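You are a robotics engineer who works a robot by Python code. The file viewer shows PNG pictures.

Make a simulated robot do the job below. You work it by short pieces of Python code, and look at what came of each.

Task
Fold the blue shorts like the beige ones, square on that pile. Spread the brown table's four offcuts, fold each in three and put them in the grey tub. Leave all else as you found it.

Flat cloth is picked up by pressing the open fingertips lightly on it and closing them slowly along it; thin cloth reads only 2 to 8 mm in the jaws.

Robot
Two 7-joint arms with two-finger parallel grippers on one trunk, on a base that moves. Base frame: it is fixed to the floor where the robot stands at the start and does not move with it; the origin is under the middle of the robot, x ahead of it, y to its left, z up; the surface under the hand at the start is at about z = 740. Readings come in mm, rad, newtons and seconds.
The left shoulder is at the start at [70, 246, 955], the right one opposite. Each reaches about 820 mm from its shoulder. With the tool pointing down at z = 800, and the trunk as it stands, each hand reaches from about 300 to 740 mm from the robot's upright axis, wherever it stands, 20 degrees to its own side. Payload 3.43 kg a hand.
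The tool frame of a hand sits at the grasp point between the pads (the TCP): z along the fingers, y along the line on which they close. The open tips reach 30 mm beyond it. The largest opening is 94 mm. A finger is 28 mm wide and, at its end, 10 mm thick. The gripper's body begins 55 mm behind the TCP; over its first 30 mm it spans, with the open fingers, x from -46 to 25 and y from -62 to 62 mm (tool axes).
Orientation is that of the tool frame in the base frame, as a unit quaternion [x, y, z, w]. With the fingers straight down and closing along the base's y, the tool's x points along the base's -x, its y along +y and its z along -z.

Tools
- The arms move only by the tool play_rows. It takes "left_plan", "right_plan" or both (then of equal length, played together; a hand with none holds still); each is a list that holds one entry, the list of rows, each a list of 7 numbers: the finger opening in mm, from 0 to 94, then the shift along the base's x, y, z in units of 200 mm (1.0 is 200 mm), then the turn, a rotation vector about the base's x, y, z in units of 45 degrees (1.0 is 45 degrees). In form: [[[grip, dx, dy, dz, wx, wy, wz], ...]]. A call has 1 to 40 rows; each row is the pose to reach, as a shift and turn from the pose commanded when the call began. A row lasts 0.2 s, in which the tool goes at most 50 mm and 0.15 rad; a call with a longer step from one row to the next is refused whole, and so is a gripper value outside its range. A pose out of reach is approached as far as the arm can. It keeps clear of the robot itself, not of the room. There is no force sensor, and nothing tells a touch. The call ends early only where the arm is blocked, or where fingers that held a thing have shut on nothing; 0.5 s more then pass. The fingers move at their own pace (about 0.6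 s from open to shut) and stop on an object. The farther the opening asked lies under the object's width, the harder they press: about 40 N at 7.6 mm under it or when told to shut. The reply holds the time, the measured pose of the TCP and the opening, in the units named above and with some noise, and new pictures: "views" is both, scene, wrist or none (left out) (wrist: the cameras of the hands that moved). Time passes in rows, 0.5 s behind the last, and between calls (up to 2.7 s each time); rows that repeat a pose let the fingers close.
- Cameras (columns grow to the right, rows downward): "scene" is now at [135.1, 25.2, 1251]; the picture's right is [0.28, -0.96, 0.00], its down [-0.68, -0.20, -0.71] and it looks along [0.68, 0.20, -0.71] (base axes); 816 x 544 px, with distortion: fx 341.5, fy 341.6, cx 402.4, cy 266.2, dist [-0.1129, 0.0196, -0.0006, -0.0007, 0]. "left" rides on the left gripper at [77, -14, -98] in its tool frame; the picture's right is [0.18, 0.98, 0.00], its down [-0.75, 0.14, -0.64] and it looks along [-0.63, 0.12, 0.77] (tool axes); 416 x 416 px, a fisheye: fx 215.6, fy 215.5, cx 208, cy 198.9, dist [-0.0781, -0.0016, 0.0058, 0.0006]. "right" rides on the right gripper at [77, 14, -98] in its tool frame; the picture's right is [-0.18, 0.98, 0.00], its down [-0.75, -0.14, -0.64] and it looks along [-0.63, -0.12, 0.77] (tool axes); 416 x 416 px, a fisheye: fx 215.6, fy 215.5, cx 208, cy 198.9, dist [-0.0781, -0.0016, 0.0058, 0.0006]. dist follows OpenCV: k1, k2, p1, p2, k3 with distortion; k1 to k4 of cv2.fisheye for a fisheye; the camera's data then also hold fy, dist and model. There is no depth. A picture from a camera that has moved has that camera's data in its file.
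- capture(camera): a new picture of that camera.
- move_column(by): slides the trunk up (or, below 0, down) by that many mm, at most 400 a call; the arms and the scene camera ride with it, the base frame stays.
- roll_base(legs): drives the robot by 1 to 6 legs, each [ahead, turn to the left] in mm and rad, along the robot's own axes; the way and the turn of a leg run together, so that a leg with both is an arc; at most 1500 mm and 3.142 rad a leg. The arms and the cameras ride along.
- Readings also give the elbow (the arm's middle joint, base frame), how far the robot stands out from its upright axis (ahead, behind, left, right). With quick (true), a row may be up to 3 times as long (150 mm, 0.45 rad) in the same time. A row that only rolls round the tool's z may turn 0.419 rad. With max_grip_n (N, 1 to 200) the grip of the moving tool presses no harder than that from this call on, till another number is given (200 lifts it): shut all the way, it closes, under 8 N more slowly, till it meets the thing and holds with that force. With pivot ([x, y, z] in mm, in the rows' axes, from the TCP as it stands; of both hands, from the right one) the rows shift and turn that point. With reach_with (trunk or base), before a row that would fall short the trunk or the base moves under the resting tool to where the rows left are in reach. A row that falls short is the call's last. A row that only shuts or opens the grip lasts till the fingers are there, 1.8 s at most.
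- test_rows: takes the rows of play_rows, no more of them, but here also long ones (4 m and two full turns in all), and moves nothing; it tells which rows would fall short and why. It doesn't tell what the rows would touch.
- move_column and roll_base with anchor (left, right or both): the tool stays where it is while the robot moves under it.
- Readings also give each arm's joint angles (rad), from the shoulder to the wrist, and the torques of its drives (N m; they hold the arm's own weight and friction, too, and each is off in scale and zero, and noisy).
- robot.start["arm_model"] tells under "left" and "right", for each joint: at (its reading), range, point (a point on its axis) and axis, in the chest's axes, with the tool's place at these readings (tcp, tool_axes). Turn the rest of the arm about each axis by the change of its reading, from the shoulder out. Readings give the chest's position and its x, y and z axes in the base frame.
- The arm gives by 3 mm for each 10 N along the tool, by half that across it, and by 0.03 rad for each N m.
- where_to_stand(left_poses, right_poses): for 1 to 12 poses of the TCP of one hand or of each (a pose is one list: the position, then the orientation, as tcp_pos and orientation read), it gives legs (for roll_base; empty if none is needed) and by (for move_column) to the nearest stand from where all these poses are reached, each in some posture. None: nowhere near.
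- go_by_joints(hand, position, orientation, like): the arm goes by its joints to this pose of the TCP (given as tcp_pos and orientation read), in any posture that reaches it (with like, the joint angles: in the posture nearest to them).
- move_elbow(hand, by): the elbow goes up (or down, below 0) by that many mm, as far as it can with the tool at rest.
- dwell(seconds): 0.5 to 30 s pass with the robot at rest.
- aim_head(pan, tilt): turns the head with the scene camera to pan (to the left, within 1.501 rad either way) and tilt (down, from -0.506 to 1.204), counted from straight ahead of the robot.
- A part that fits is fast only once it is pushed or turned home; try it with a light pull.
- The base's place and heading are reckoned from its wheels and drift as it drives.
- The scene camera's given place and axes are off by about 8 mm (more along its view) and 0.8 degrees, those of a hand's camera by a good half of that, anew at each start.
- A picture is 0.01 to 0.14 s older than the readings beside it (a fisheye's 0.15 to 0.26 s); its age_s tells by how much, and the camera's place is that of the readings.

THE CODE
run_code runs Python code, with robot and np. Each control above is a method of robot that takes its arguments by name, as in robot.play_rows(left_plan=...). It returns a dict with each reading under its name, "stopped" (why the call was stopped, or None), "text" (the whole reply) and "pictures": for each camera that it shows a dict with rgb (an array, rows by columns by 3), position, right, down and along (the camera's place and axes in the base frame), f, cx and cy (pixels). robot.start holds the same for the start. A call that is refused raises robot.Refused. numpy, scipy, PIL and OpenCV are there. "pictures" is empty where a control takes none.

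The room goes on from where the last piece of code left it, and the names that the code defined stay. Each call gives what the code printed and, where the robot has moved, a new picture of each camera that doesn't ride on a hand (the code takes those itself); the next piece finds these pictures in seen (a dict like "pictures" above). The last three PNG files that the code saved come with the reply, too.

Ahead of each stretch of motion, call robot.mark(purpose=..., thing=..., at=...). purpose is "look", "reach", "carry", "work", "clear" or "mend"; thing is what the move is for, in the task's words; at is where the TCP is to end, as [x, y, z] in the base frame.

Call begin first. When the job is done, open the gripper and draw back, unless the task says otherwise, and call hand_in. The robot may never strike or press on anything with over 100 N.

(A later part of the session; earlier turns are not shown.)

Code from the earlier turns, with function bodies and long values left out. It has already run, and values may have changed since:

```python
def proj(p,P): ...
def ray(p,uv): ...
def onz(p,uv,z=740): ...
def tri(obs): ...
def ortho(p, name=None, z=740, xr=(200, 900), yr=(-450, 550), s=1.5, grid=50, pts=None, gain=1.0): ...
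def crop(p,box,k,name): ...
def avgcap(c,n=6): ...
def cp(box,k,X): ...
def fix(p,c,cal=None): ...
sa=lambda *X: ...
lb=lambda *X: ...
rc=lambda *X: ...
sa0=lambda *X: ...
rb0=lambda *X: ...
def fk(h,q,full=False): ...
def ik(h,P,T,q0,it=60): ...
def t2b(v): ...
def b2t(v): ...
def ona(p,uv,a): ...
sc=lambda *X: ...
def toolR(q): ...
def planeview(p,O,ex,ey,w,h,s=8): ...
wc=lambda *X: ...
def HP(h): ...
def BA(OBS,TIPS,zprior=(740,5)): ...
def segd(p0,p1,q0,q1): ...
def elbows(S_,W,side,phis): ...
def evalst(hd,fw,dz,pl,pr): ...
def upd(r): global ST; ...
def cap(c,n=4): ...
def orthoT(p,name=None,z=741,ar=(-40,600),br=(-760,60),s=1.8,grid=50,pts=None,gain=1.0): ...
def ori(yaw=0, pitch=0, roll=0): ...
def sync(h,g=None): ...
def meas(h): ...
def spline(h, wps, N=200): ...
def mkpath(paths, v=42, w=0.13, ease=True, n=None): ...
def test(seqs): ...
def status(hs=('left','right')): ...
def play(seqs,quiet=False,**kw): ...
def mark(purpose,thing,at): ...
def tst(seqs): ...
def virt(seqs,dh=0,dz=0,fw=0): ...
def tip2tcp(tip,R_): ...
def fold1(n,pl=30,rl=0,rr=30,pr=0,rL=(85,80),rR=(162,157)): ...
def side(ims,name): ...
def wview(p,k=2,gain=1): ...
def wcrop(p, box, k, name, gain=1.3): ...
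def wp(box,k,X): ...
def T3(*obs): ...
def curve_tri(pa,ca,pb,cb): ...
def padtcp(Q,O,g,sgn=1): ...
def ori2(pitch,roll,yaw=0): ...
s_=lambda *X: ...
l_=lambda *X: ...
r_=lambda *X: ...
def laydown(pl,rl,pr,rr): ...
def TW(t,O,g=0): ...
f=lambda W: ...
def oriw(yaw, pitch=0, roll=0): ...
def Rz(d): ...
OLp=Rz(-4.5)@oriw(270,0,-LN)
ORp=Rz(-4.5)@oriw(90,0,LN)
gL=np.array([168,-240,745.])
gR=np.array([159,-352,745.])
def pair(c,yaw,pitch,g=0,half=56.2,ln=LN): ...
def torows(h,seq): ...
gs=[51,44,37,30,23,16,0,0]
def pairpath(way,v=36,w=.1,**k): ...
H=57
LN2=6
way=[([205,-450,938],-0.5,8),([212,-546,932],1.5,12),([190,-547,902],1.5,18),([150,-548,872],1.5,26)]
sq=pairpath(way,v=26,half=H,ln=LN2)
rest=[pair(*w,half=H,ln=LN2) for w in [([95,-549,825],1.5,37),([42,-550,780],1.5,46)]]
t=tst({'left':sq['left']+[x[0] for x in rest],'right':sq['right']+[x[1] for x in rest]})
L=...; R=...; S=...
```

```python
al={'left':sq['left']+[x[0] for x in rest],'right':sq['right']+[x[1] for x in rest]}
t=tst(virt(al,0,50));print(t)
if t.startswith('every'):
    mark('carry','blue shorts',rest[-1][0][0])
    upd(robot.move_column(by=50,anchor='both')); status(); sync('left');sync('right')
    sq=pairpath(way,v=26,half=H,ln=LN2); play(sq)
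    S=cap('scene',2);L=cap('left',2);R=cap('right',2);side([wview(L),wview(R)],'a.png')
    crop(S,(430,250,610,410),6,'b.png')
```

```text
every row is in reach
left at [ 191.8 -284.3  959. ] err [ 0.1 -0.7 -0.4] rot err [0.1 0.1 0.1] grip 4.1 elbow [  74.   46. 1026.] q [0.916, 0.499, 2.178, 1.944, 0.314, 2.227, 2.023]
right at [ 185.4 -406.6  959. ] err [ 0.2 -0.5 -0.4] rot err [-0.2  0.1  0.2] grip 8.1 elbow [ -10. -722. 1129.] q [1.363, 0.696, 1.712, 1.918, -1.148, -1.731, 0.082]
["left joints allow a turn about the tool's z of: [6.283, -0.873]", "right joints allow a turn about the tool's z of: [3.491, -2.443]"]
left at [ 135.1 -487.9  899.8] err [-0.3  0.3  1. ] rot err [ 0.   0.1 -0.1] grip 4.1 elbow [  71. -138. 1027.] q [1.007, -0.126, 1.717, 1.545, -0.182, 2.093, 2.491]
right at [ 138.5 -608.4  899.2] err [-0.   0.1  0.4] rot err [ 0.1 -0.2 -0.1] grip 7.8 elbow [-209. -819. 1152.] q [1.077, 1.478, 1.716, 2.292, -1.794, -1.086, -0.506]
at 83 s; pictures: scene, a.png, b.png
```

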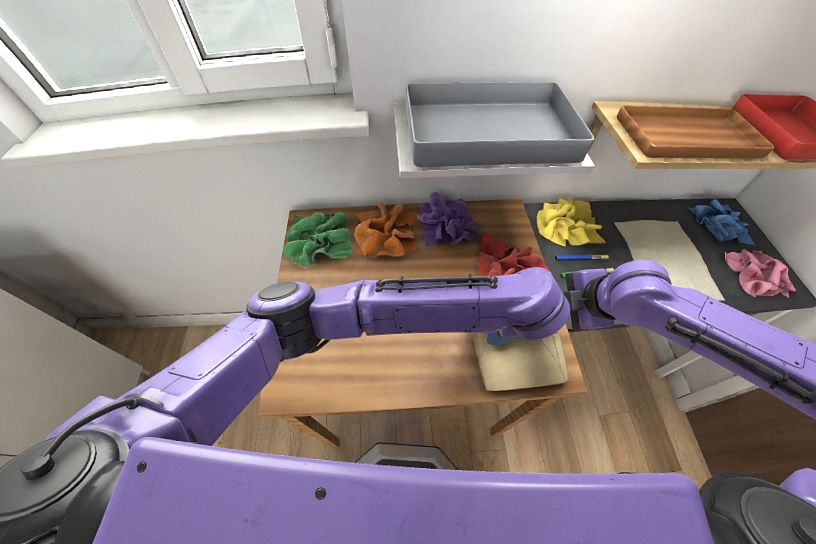

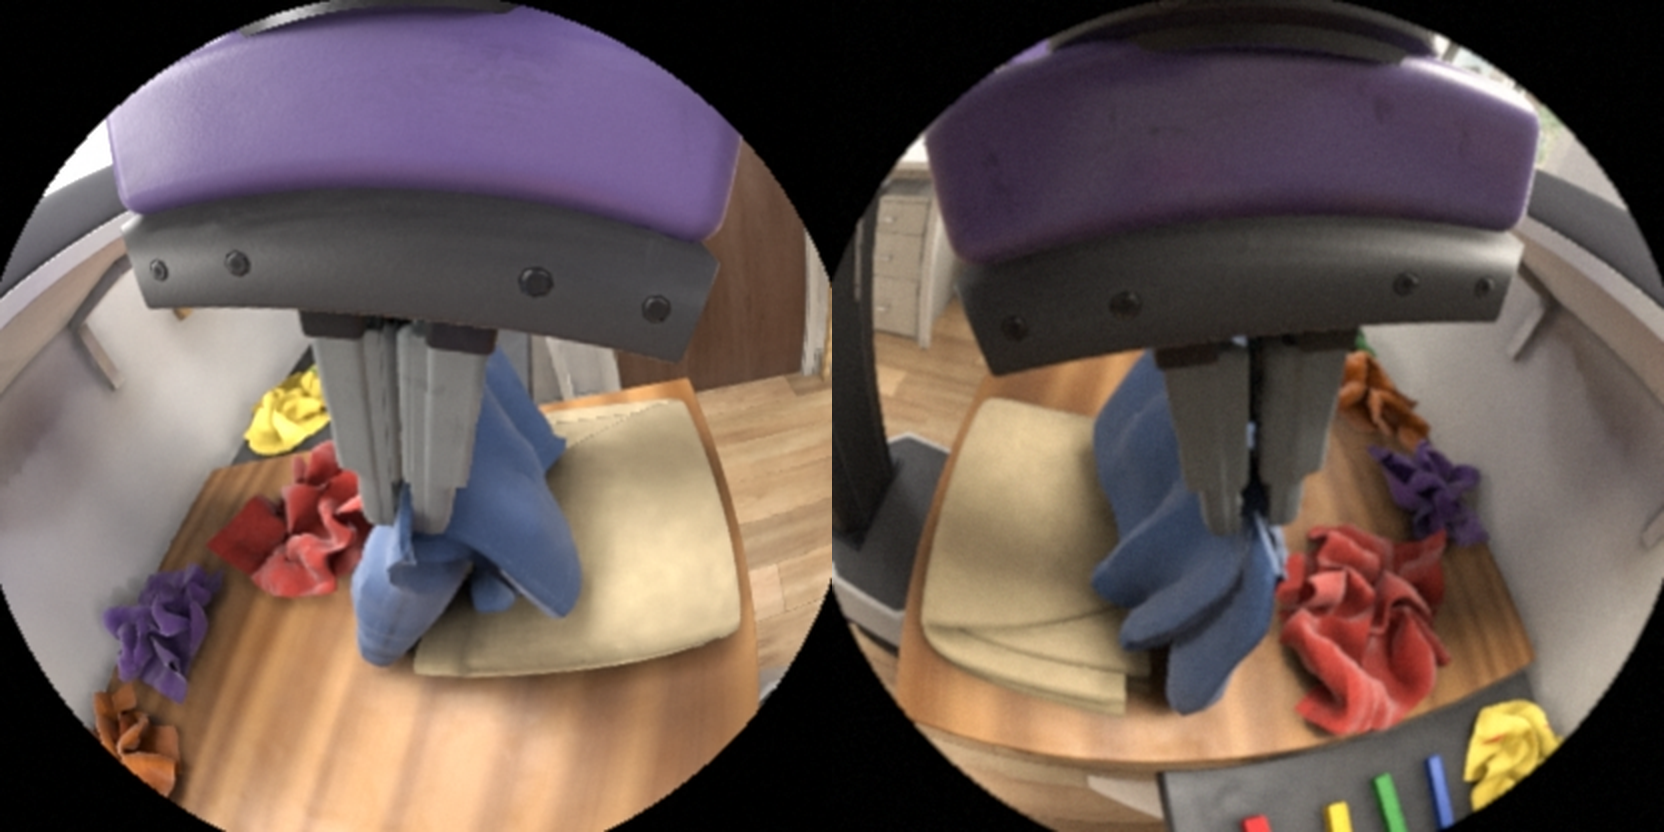

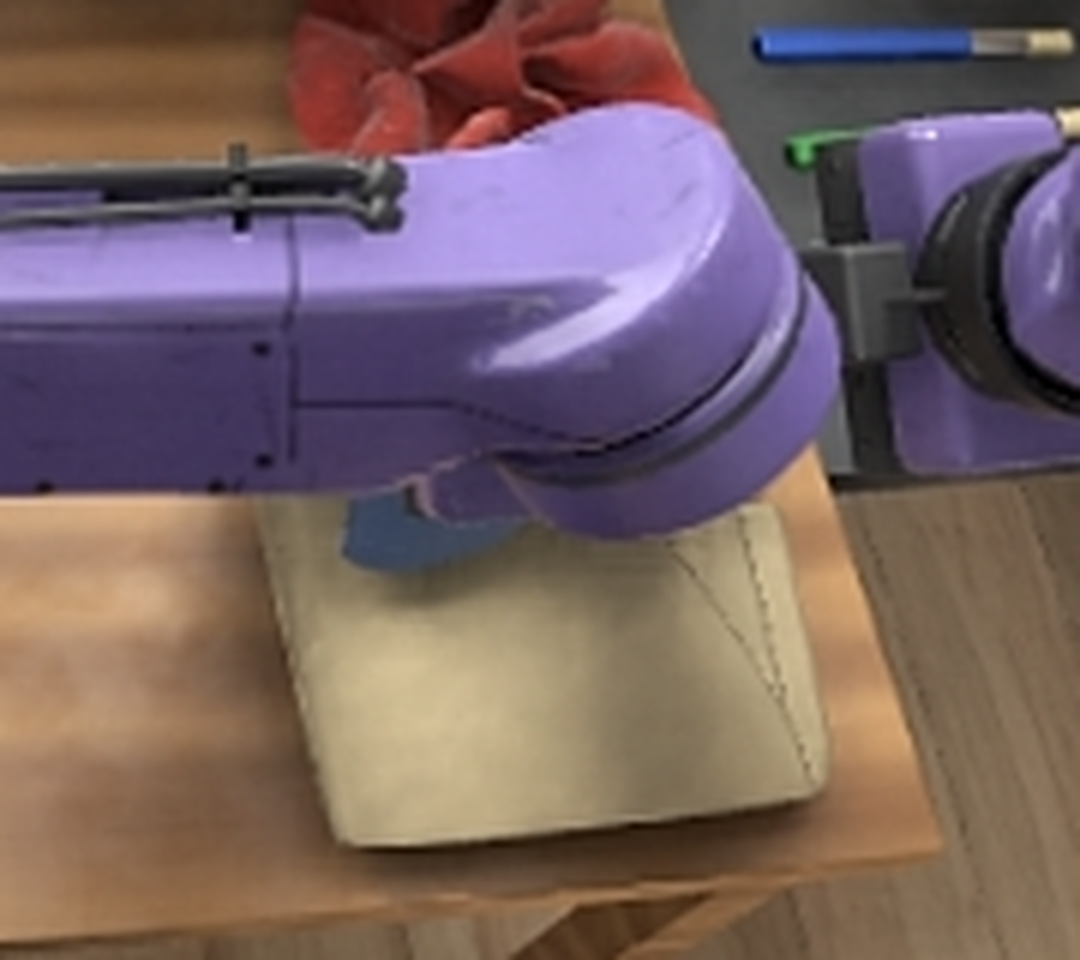

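```python
sq=pairpath([([118,-548,855],1.5,33),([82,-549,828],1.5,40)],v=18,half=H,ln=LN2)
t=tst(sq);print(t)
mark('carry','blue shorts',rest[-1][0][0]);play(sq)
S=cap('scene',2);L=cap('left',2);R=cap('right',2);side([wview(L),wview(R)],'a.png')
crop(S,(430,250,610,410),6,'b.png')
```

```text
every row is in reach
["left joints allow a turn about the tool's z of: [6.283, -0.524]", "right joints allow a turn about the tool's z of: [3.142, -2.967]"]
left at [  60.8 -489.2  851. ] err [-0.5  0.2  0.1] rot err [-0.1 -0.1 -0.2] grip 4.1 elbow [  53. -157. 1014.] q [0.97, -0.201, 1.403, 1.611, -0.466, 2.176, 2.726]
right at [  63.4 -609.1  850.9] err [-1.1  0.5  0. ] rot err [ 0.3 -0.2 -0.1] grip 7.8 elbow [-272. -817. 1177.] q [0.925, 1.707, 1.428, 2.471, -2.782, -0.66, -0.105]
at 84 s; pictures: scene, a.png, b.png
```

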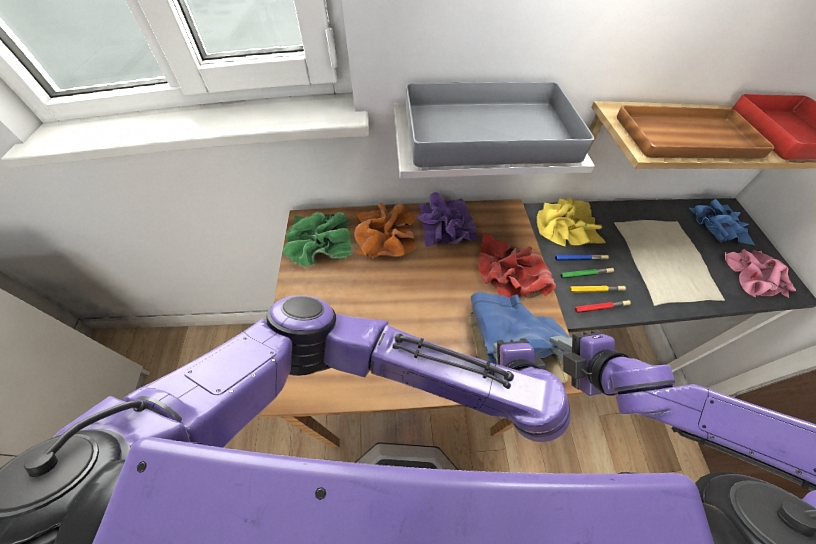

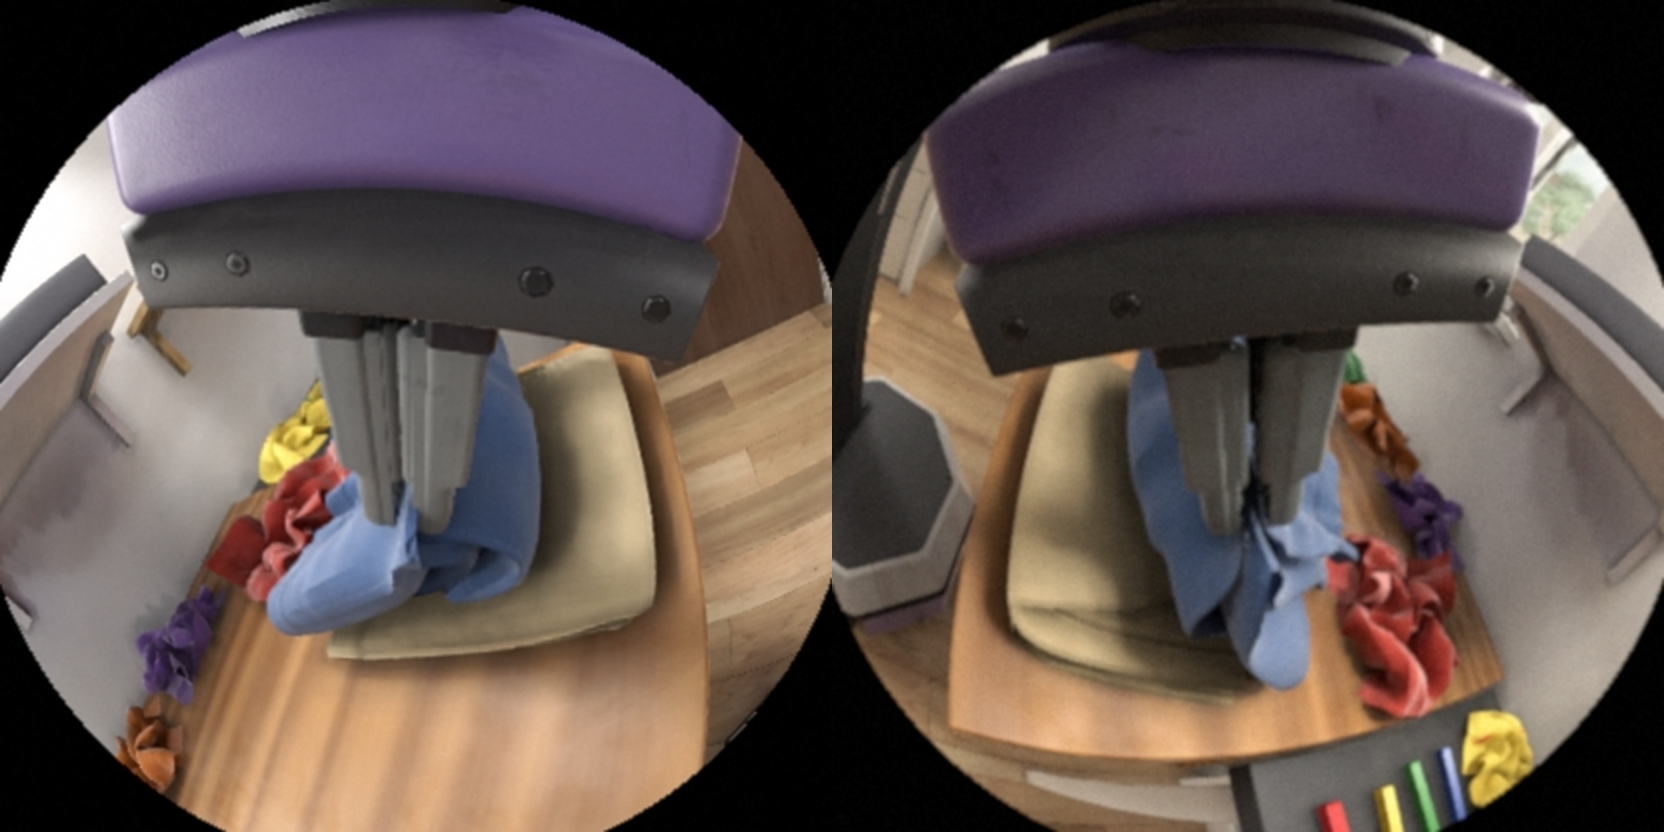

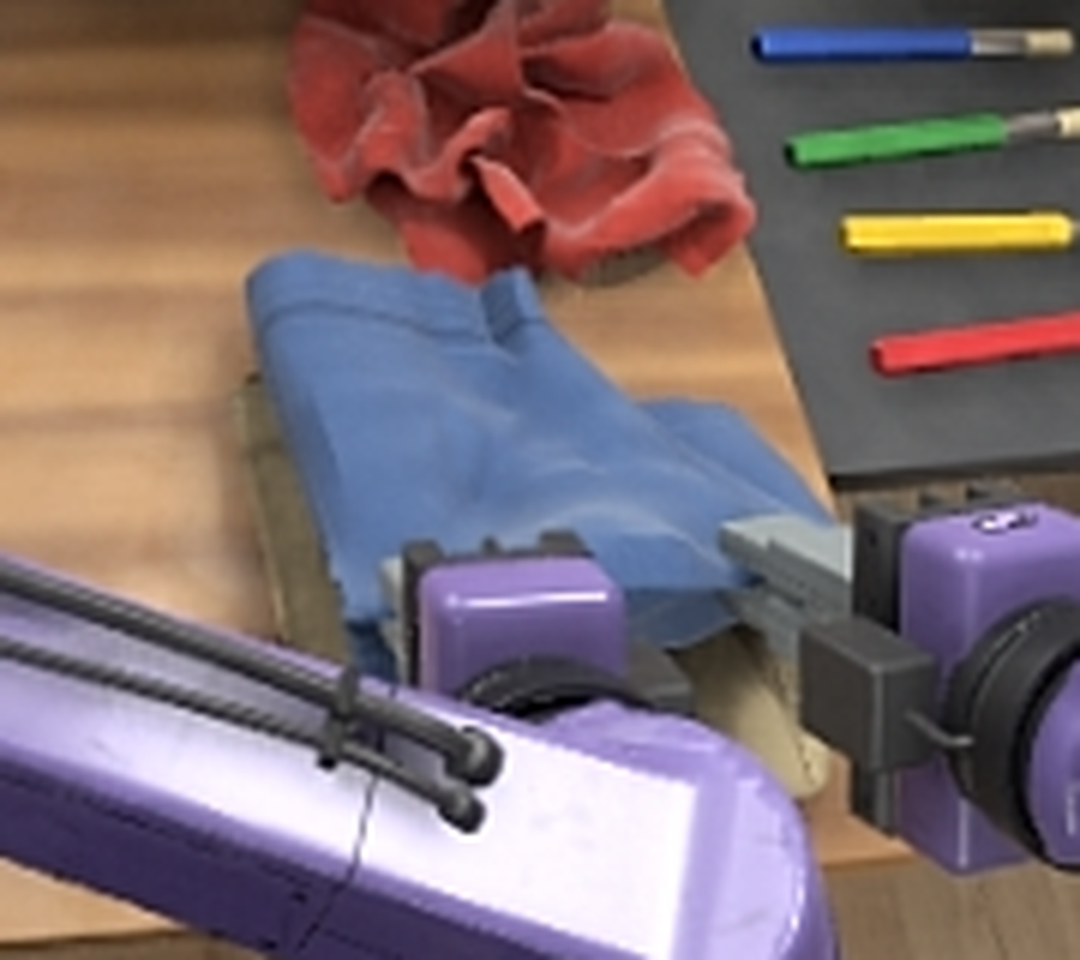

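```python
S=cap('scene',4);L=cap('left',4);R=cap('right',4)
side([orthoT(S,z=772,ar=(-20,280),br=(-700,-420),s=2.8,grid=20),orthoT(L,z=767,ar=(-20,280),br=(-700,-420),s=2.8,grid=20,gain=1.2)],'a.png')
wcrop(L,(120,200,340,350),6,'b.png',1.4);wcrop(R,(80,200,300,370),6,'c.png',1.6)
```

```text
at 84 s; pictures: a.png, b.png, c.png
```

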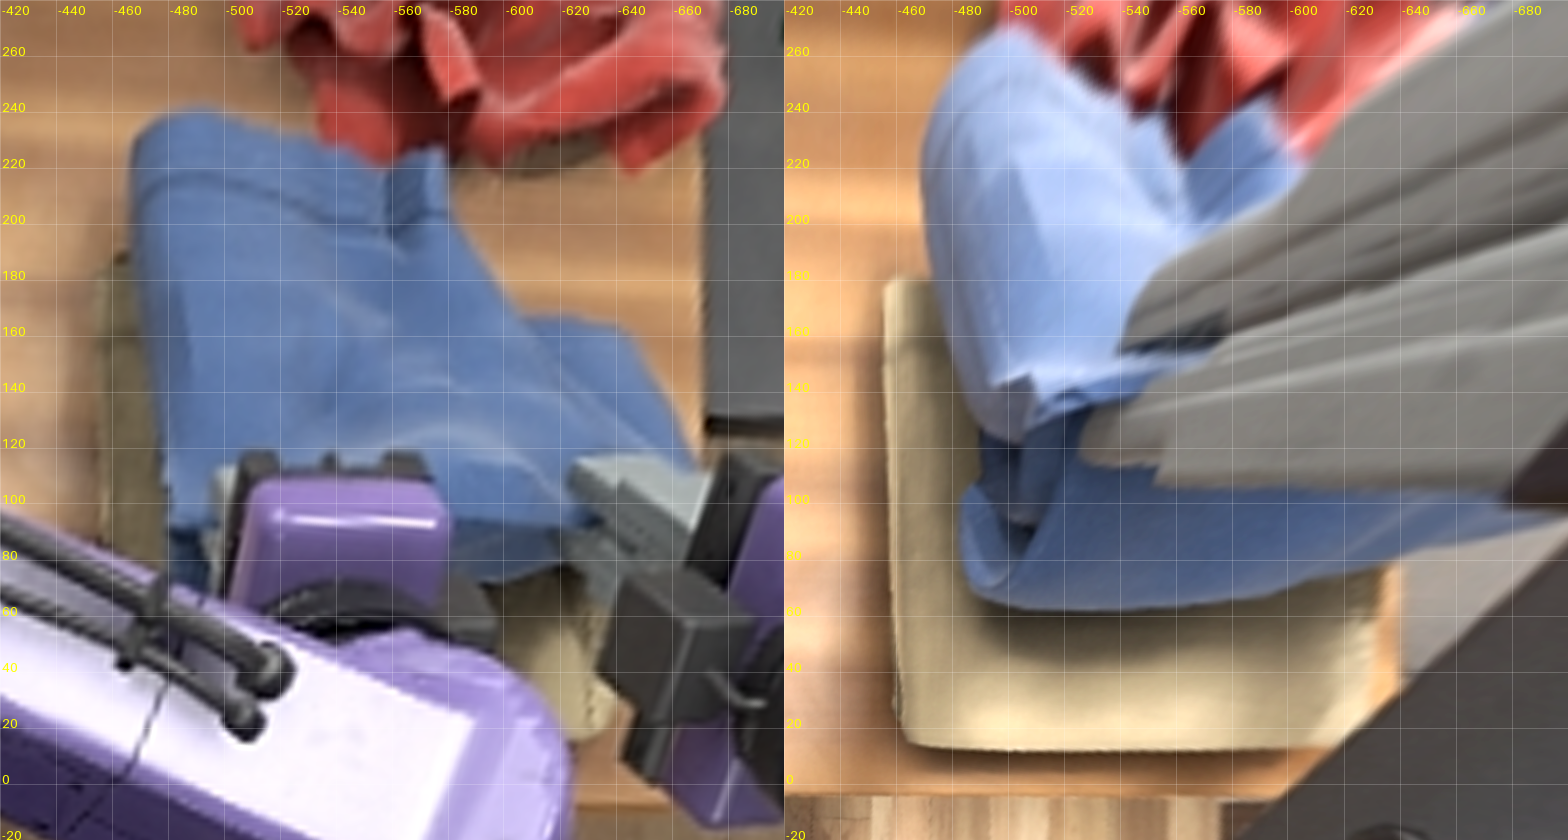

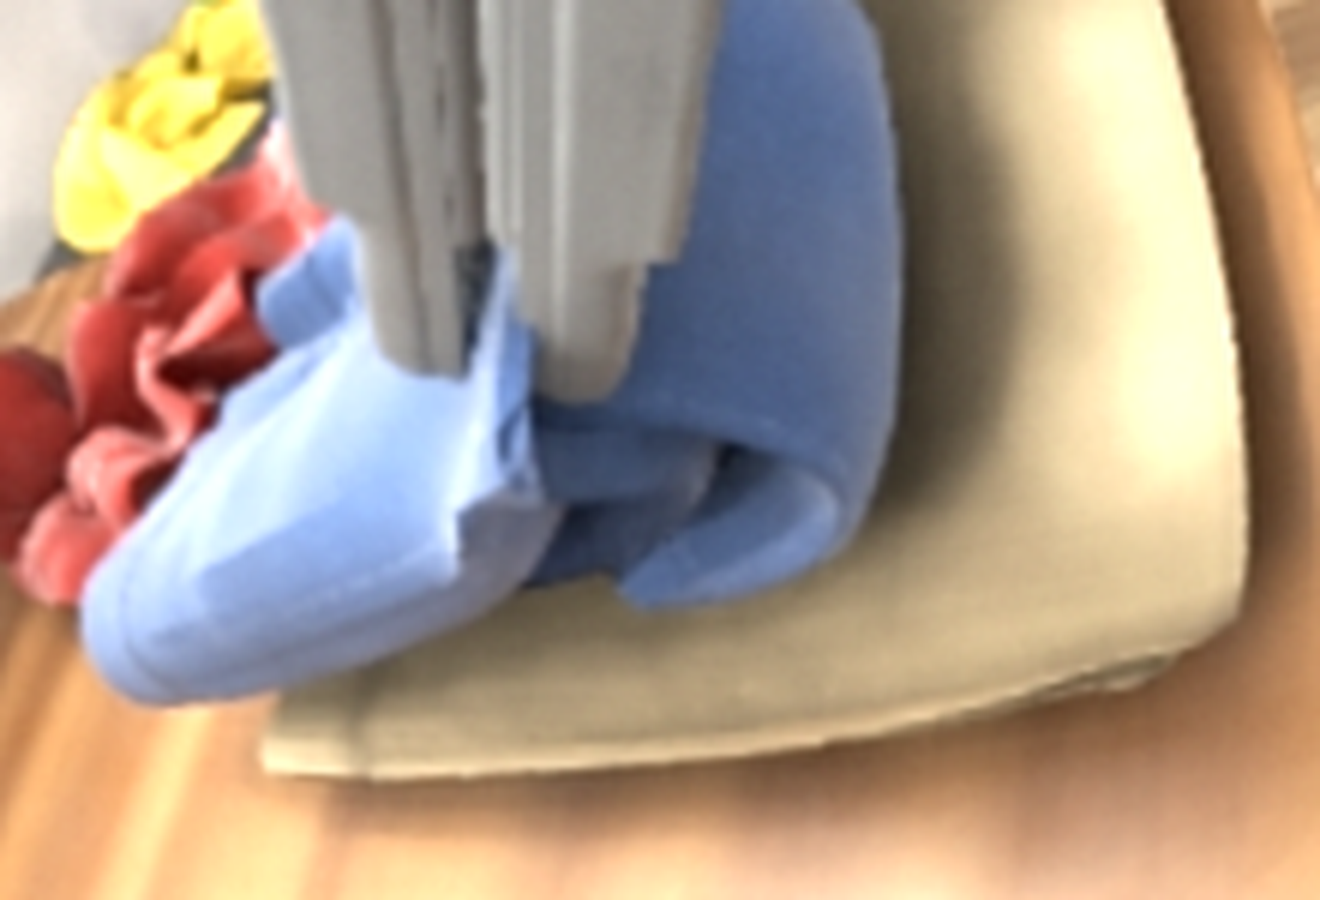

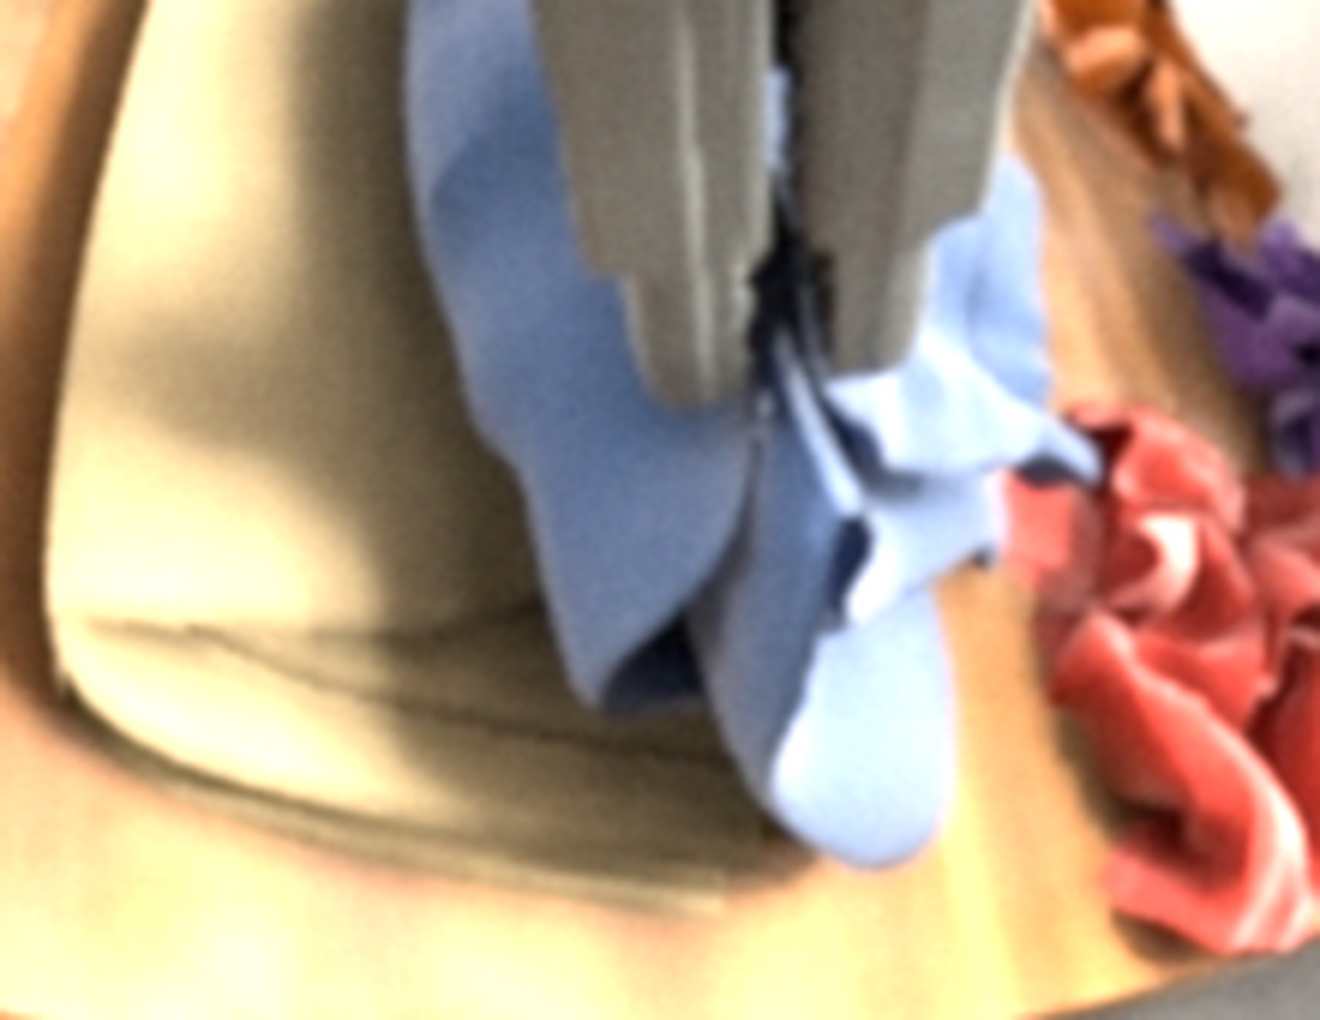

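```python
sq=pairpath([([54,-546,808],1.5,44),([35,-545,786],1.5,48)],v=14,half=H,ln=LN2)
t=tst(sq);print(t)
if t.startswith('every'):
    mark('carry','blue shorts',sq['left'][-1][0]);play(sq)
    S=cap('scene',2);L=cap('left',2);R=cap('right',2);side([wview(L),wview(R)],'a.png')
    orthoT(S,'b.png',z=775,ar=(-20,280),br=(-700,-420),s=4,grid=20)
```

```text
left hand would fall short: row 6 (row 6: the arm would meet the robot's body; short by 6.0 mm and 0.017 rad; the last pose is in reach with the trunk moved by -400.0 mm; with reach_with the robot looks for a place from which the rows are in reach)
at 84 s; pictures: scene
```

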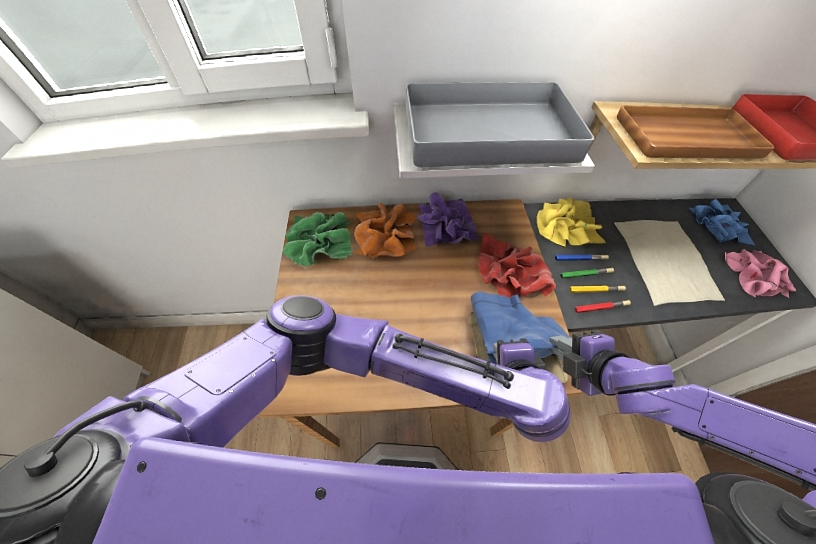

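```python
def finalrows(pt,ln):
    sq=pairpath([([54,-546,808],1.5,pt-2),([35,-545,786],1.5,pt)],v=14,half=H,ln=ln)
    rl=[pair(c,1.5,p,g=g,half=H,ln=ln) for c,p,g in [([33,-545,788],pt,24),([25,-545,793],pt-2,28),([14,-545,804],pt-7,28),([10,-545,828],pt-14,28),([22,-540,860],pt-21,34)]]
    return sq,{'left':[x[0] for x in rl],'right':[x[1] for x in rl]}
for pt,ln in [(46,12),(44,12),(42,12),(42,9),(38,9),(46,16)]:
    sq,rel=finalrows(pt,ln);print(pt,ln,len(sq['left']),tst({h:sq[h]+rel[h] for h in sq}))
```

```text
46 12 6 left hand would fall short: row 9, 10, 11 (row 9: the arm would meet the robot's body; short by 7.0 mm and 0.035 rad; another posture of the arm reaches the last pose; with reach_with the robot looks for a place from which the rows are in reach)
right hand would fall short: row 10, 11 (row 10: joint 4 at its end (1 is at the shoulder); short by 19.0 mm and 0.087 rad; the last pose is in reach with the trunk moved by 50.0 mm; with reach_with the robot looks for a place from which the rows are in reach)
44 12 6 left hand would fall short: row 10 (row 10: the arm would meet the robot's body; short by 8.0 mm and 0.035 rad; another posture of the arm reaches the last pose; with reach_with the robot looks for a place from which the rows are in reach)
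right hand would fall short: row 10, 11 (row 10: joint 4 at its end (1 is at the shoulder); short by 21.0 mm and 0.105 rad; the last pose is in reach with the trunk moved by 50.0 mm; with reach_with the robot looks for a place from which the rows are in reach)
42 12 6 right hand would fall short: row 10, 11 (row 10: joint 4 at its end (1 is at the shoulder); short by 21.0 mm and 0.105 rad; the last pose is in reach with the trunk moved by 50.0 mm; with reach_with the robot looks for a place from which the rows are in reach)
42 9 6 right hand would fall short: row 9, 10, 11 (row 9: joint 4 at its end (1 is at the shoulder); short by 4.0 mm and 0.017 rad; the last pose is in reach with the trunk moved by 50.0 mm; with reach_with the robot looks for a place from which the rows are in reach)
38 9 6 right hand would fall short: row 9, 10, 11 (row 9: joint 4 at its end (1 is at the shoulder); short by 5.0 mm and 0.017 rad; the last pose is in reach with the trunk moved by 50.0 mm; with reach_with the robot looks for a place from which the rows are in reach)
46 16 6 left hand would fall short: row 9, 10 (row 9: the arm would meet the robot's body; short by 4.0 mm and 0.017 rad; another posture of the arm reaches the last pose; with reach_with the robot looks for a place from which the rows are in reach)
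right hand would fall short: row 10, 11 (row 10: joint 4 at its end (1 is at the shoulder); short by 6.0 mm and 0.017 rad; the last pose is in reach with the trunk moved by 50.0 mm; with reach_with the robot looks for a place from which the rows are in reach)
at 84 s; pictures: scene
```

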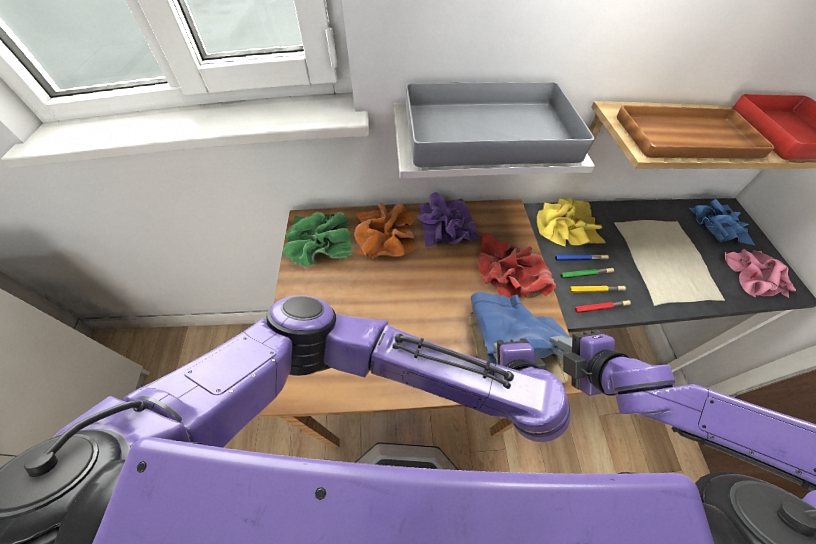

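```python
sq,_=finalrows(44,10)
def HW(h,tip,pitch,ln,g,yaw=1.5):
    return TW(tip,Rz(yaw)@(oriw(270,pitch,-ln) if h=='left' else oriw(90,pitch,ln)),g)
rel={'left':[HW('left',*x) for x in [([32,-488,788],44,10,24),([24,-486,792],43,12,28),([13,-480,802],39,16,28),([8,-468,824],32,19,28),([14,-450,852],25,20,34)]],
     'right':[HW('right',*x) for x in [([35,-602,788],44,11,24),([27,-604,792],43,14,28),([16,-610,802],40,20,28),([11,-622,824],35,26,28),([17,-640,852],29,30,34)]]}
t=tst({h:sq[h]+rel[h] for h in sq});print(t)
if t.startswith('every'):
    mark('carry','blue shorts',sq['left'][-1][0]);play(sq)
    S=cap('scene',2);L=cap('left',2);R=cap('right',2);side([wview(L),wview(R)],'a.png')
    orthoT(S,'b.png',z=775,ar=(-20,280),br=(-700,-420),s=4,grid=20)
```

```text
left hand would fall short: row 9, 10 (row 9: the arm would meet the robot's body; short by 4.0 mm and 0.017 rad; another posture of the arm reaches the last pose; with reach_with the robot looks for a place from which the rows are in reach)
at 84 s; pictures: scene
```

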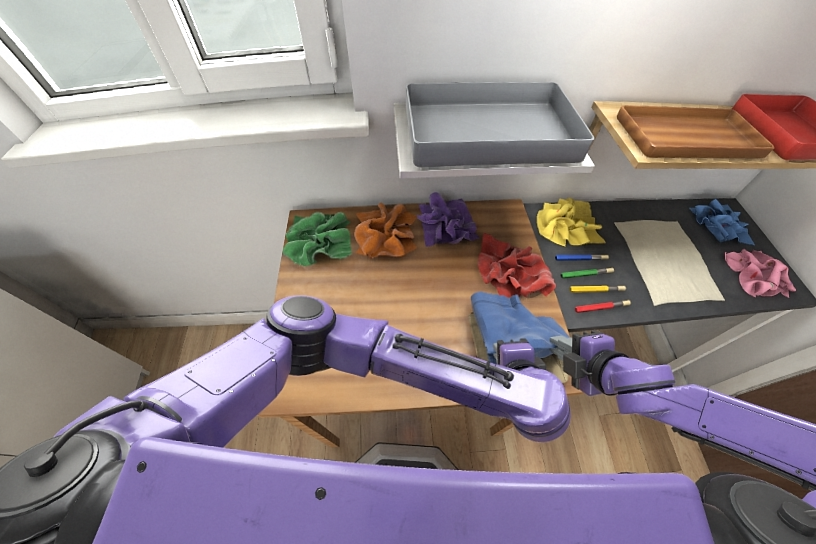

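```python
rel['left']=[HW('left',*x) for x in [([32,-488,788],43,10,24),([24,-486,791],39,12,28),([13,-480,801],33,15,28),([8,-468,824],26,17,28),([14,-450,852],20,18,34)]]
t=tst({h:sq[h]+rel[h] for h in sq});print(t)
if t.startswith('every'):
    mark('carry','blue shorts',sq['left'][-1][0]);play(sq)
    S=cap('scene',2);L=cap('left',2);R=cap('right',2);side([wview(L),wview(R)],'a.png')
    orthoT(S,'b.png',z=775,ar=(-20,280),br=(-700,-420),s=4,grid=20)
```

```text
every row is in reach
["left joints allow a turn about the tool's z of: [2.269, -0.349]", "right joints allow a turn about the tool's z of: [4.363, -2.269]"]
left at [  12.7 -483.5  807.8] err [-0.2 -0.2  0.5] rot err [-0.  0.  0.] grip 4.1 elbow [   6. -142.  958.] q [0.71, -0.173, 1.349, 1.618, -0.796, 2.155, 2.712]
right at [  15.4 -607.7  807.5] err [-0.7  0.   0.2] rot err [ 0.3 -0.2 -0.1] grip 7.0 elbow [-372. -773. 1115.] q [1.838, 2.063, 0.361, 2.41, -2.869, -0.428, -0.618]
at 86 s; pictures: scene, a.png, b.png
```

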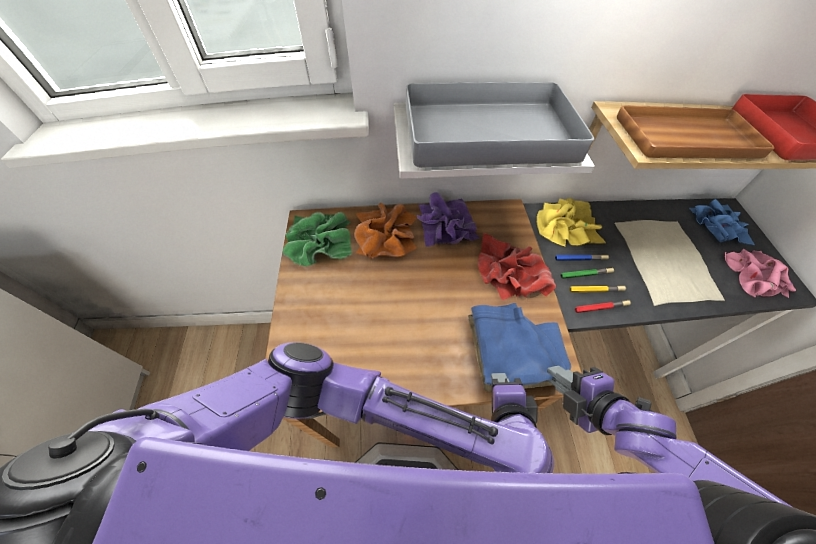

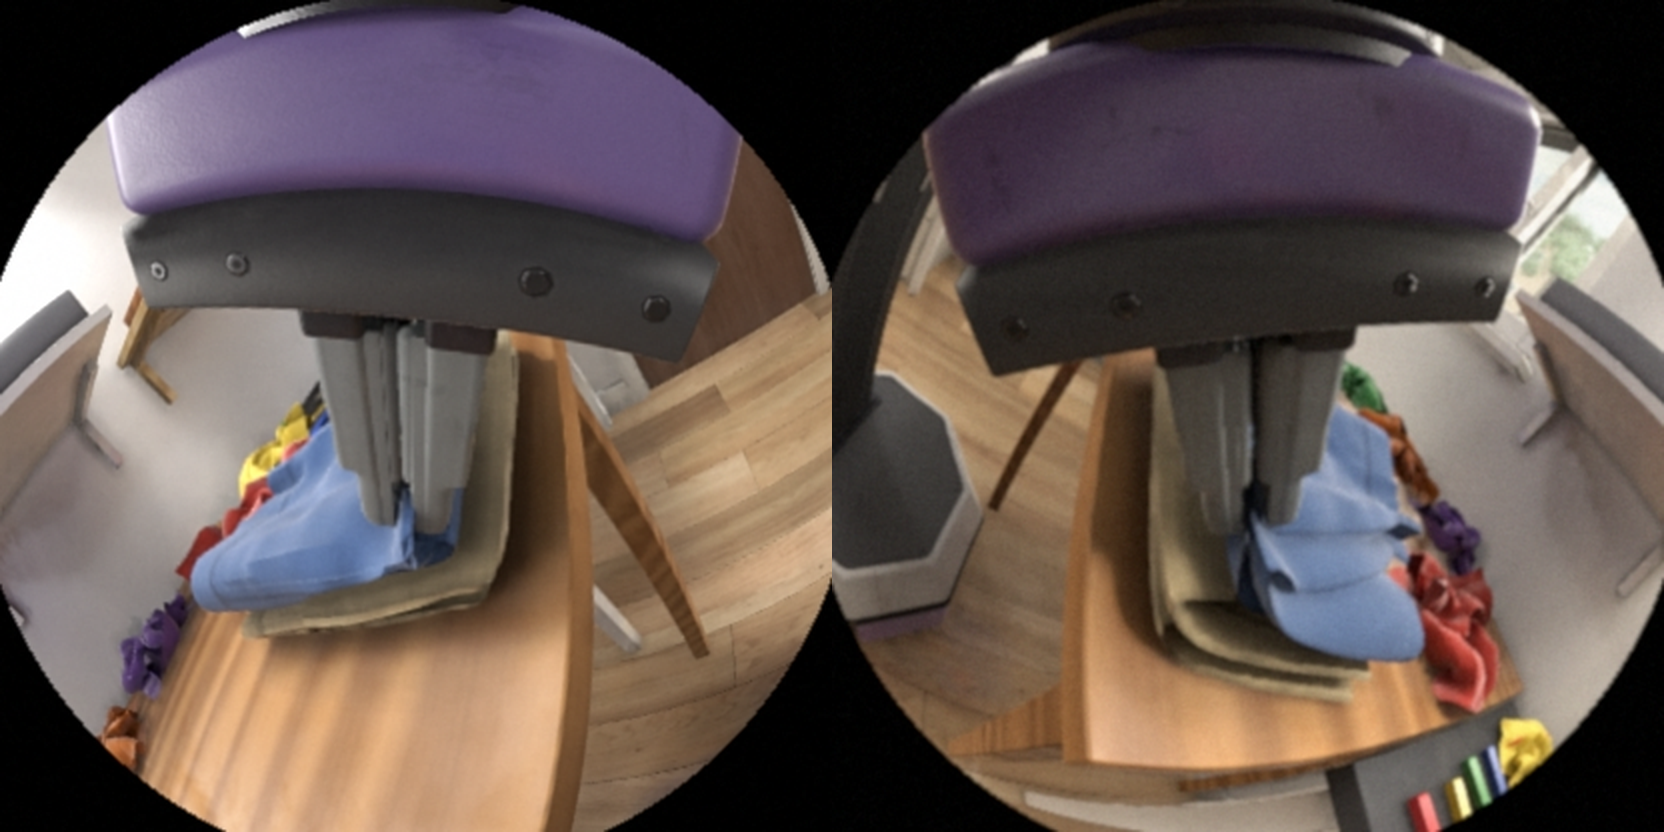

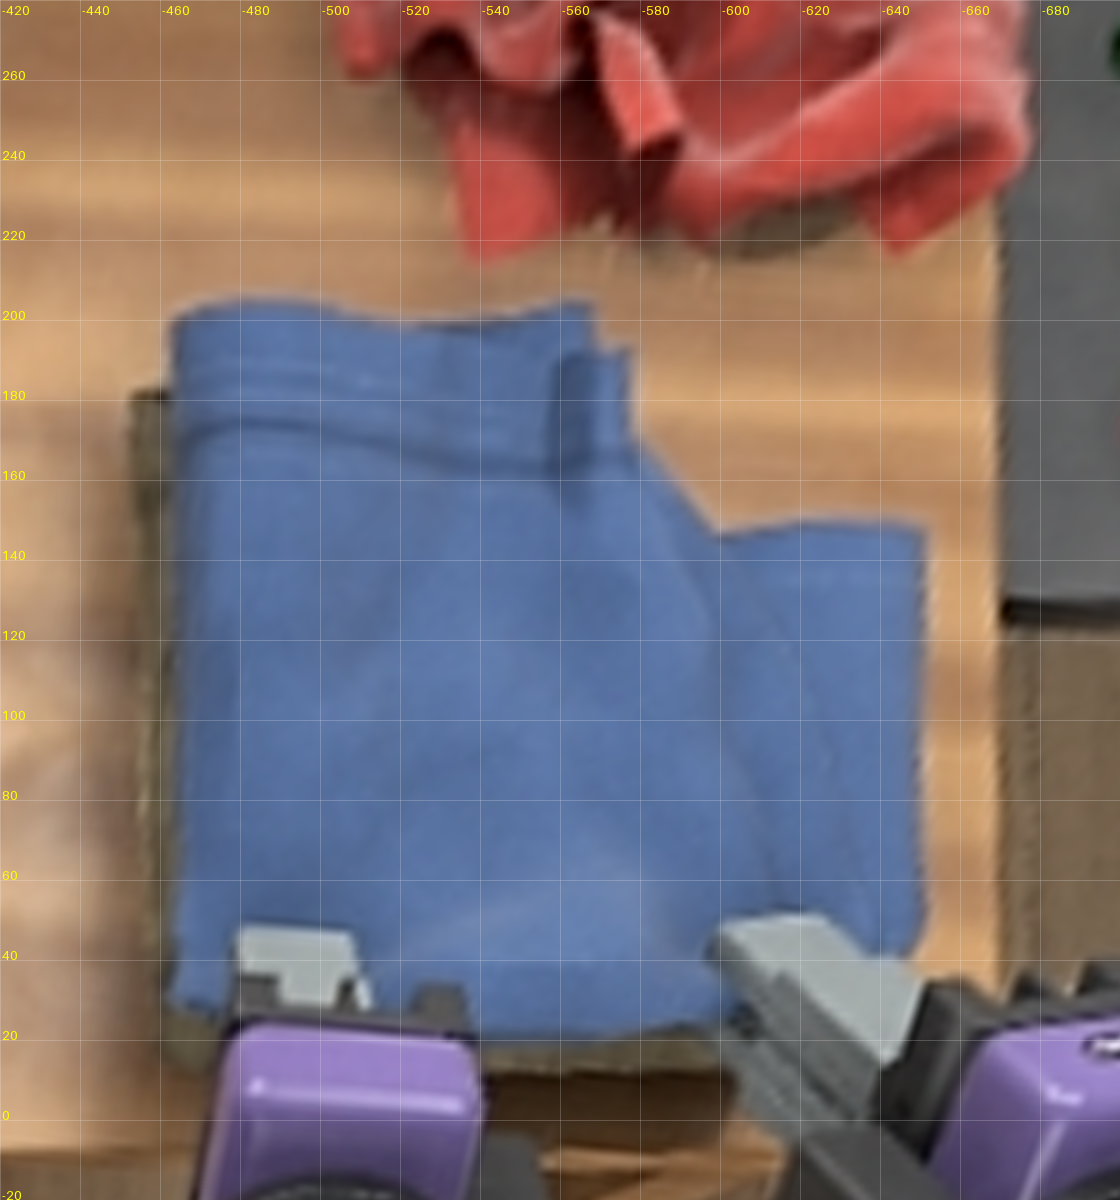

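```python
t=tst(rel);print(t)
if t.startswith('every'):
    mark('clear','blue shorts',rel['left'][-1][0]);play(rel)
    S=cap('scene',4);L=cap('left',2);R=cap('right',2);side([wview(L),wview(R)],'a.png')
    orthoT(S,'b.png',z=775,ar=(-20,280),br=(-700,-420),s=4,grid=20)
```

```text
every row is in reach
["left joints allow a turn about the tool's z of: [5.585, -1.047]", "right joints allow a turn about the tool's z of: [4.014, -2.618]"]
left at [   4.  -440.2  880. ] err [0.  0.8 1.2] rot err [-0.1 -0.3 -0.1] grip 34.0 elbow [ 24. -73. 951.] q [0.689, 0.075, 1.662, 2.049, -0.422, 2.136, 2.588]
right at [   5.  -654.8  875.6] err [0.2 0.6 0.9] rot err [ 0.3 -0.3  0. ] grip 34.0 elbow [-193. -772. 1332.] q [-0.246, 2.262, 2.354, 2.306, -2.573, 0.494, -0.55]
at 89 s; pictures: scene, a.png, b.png
```

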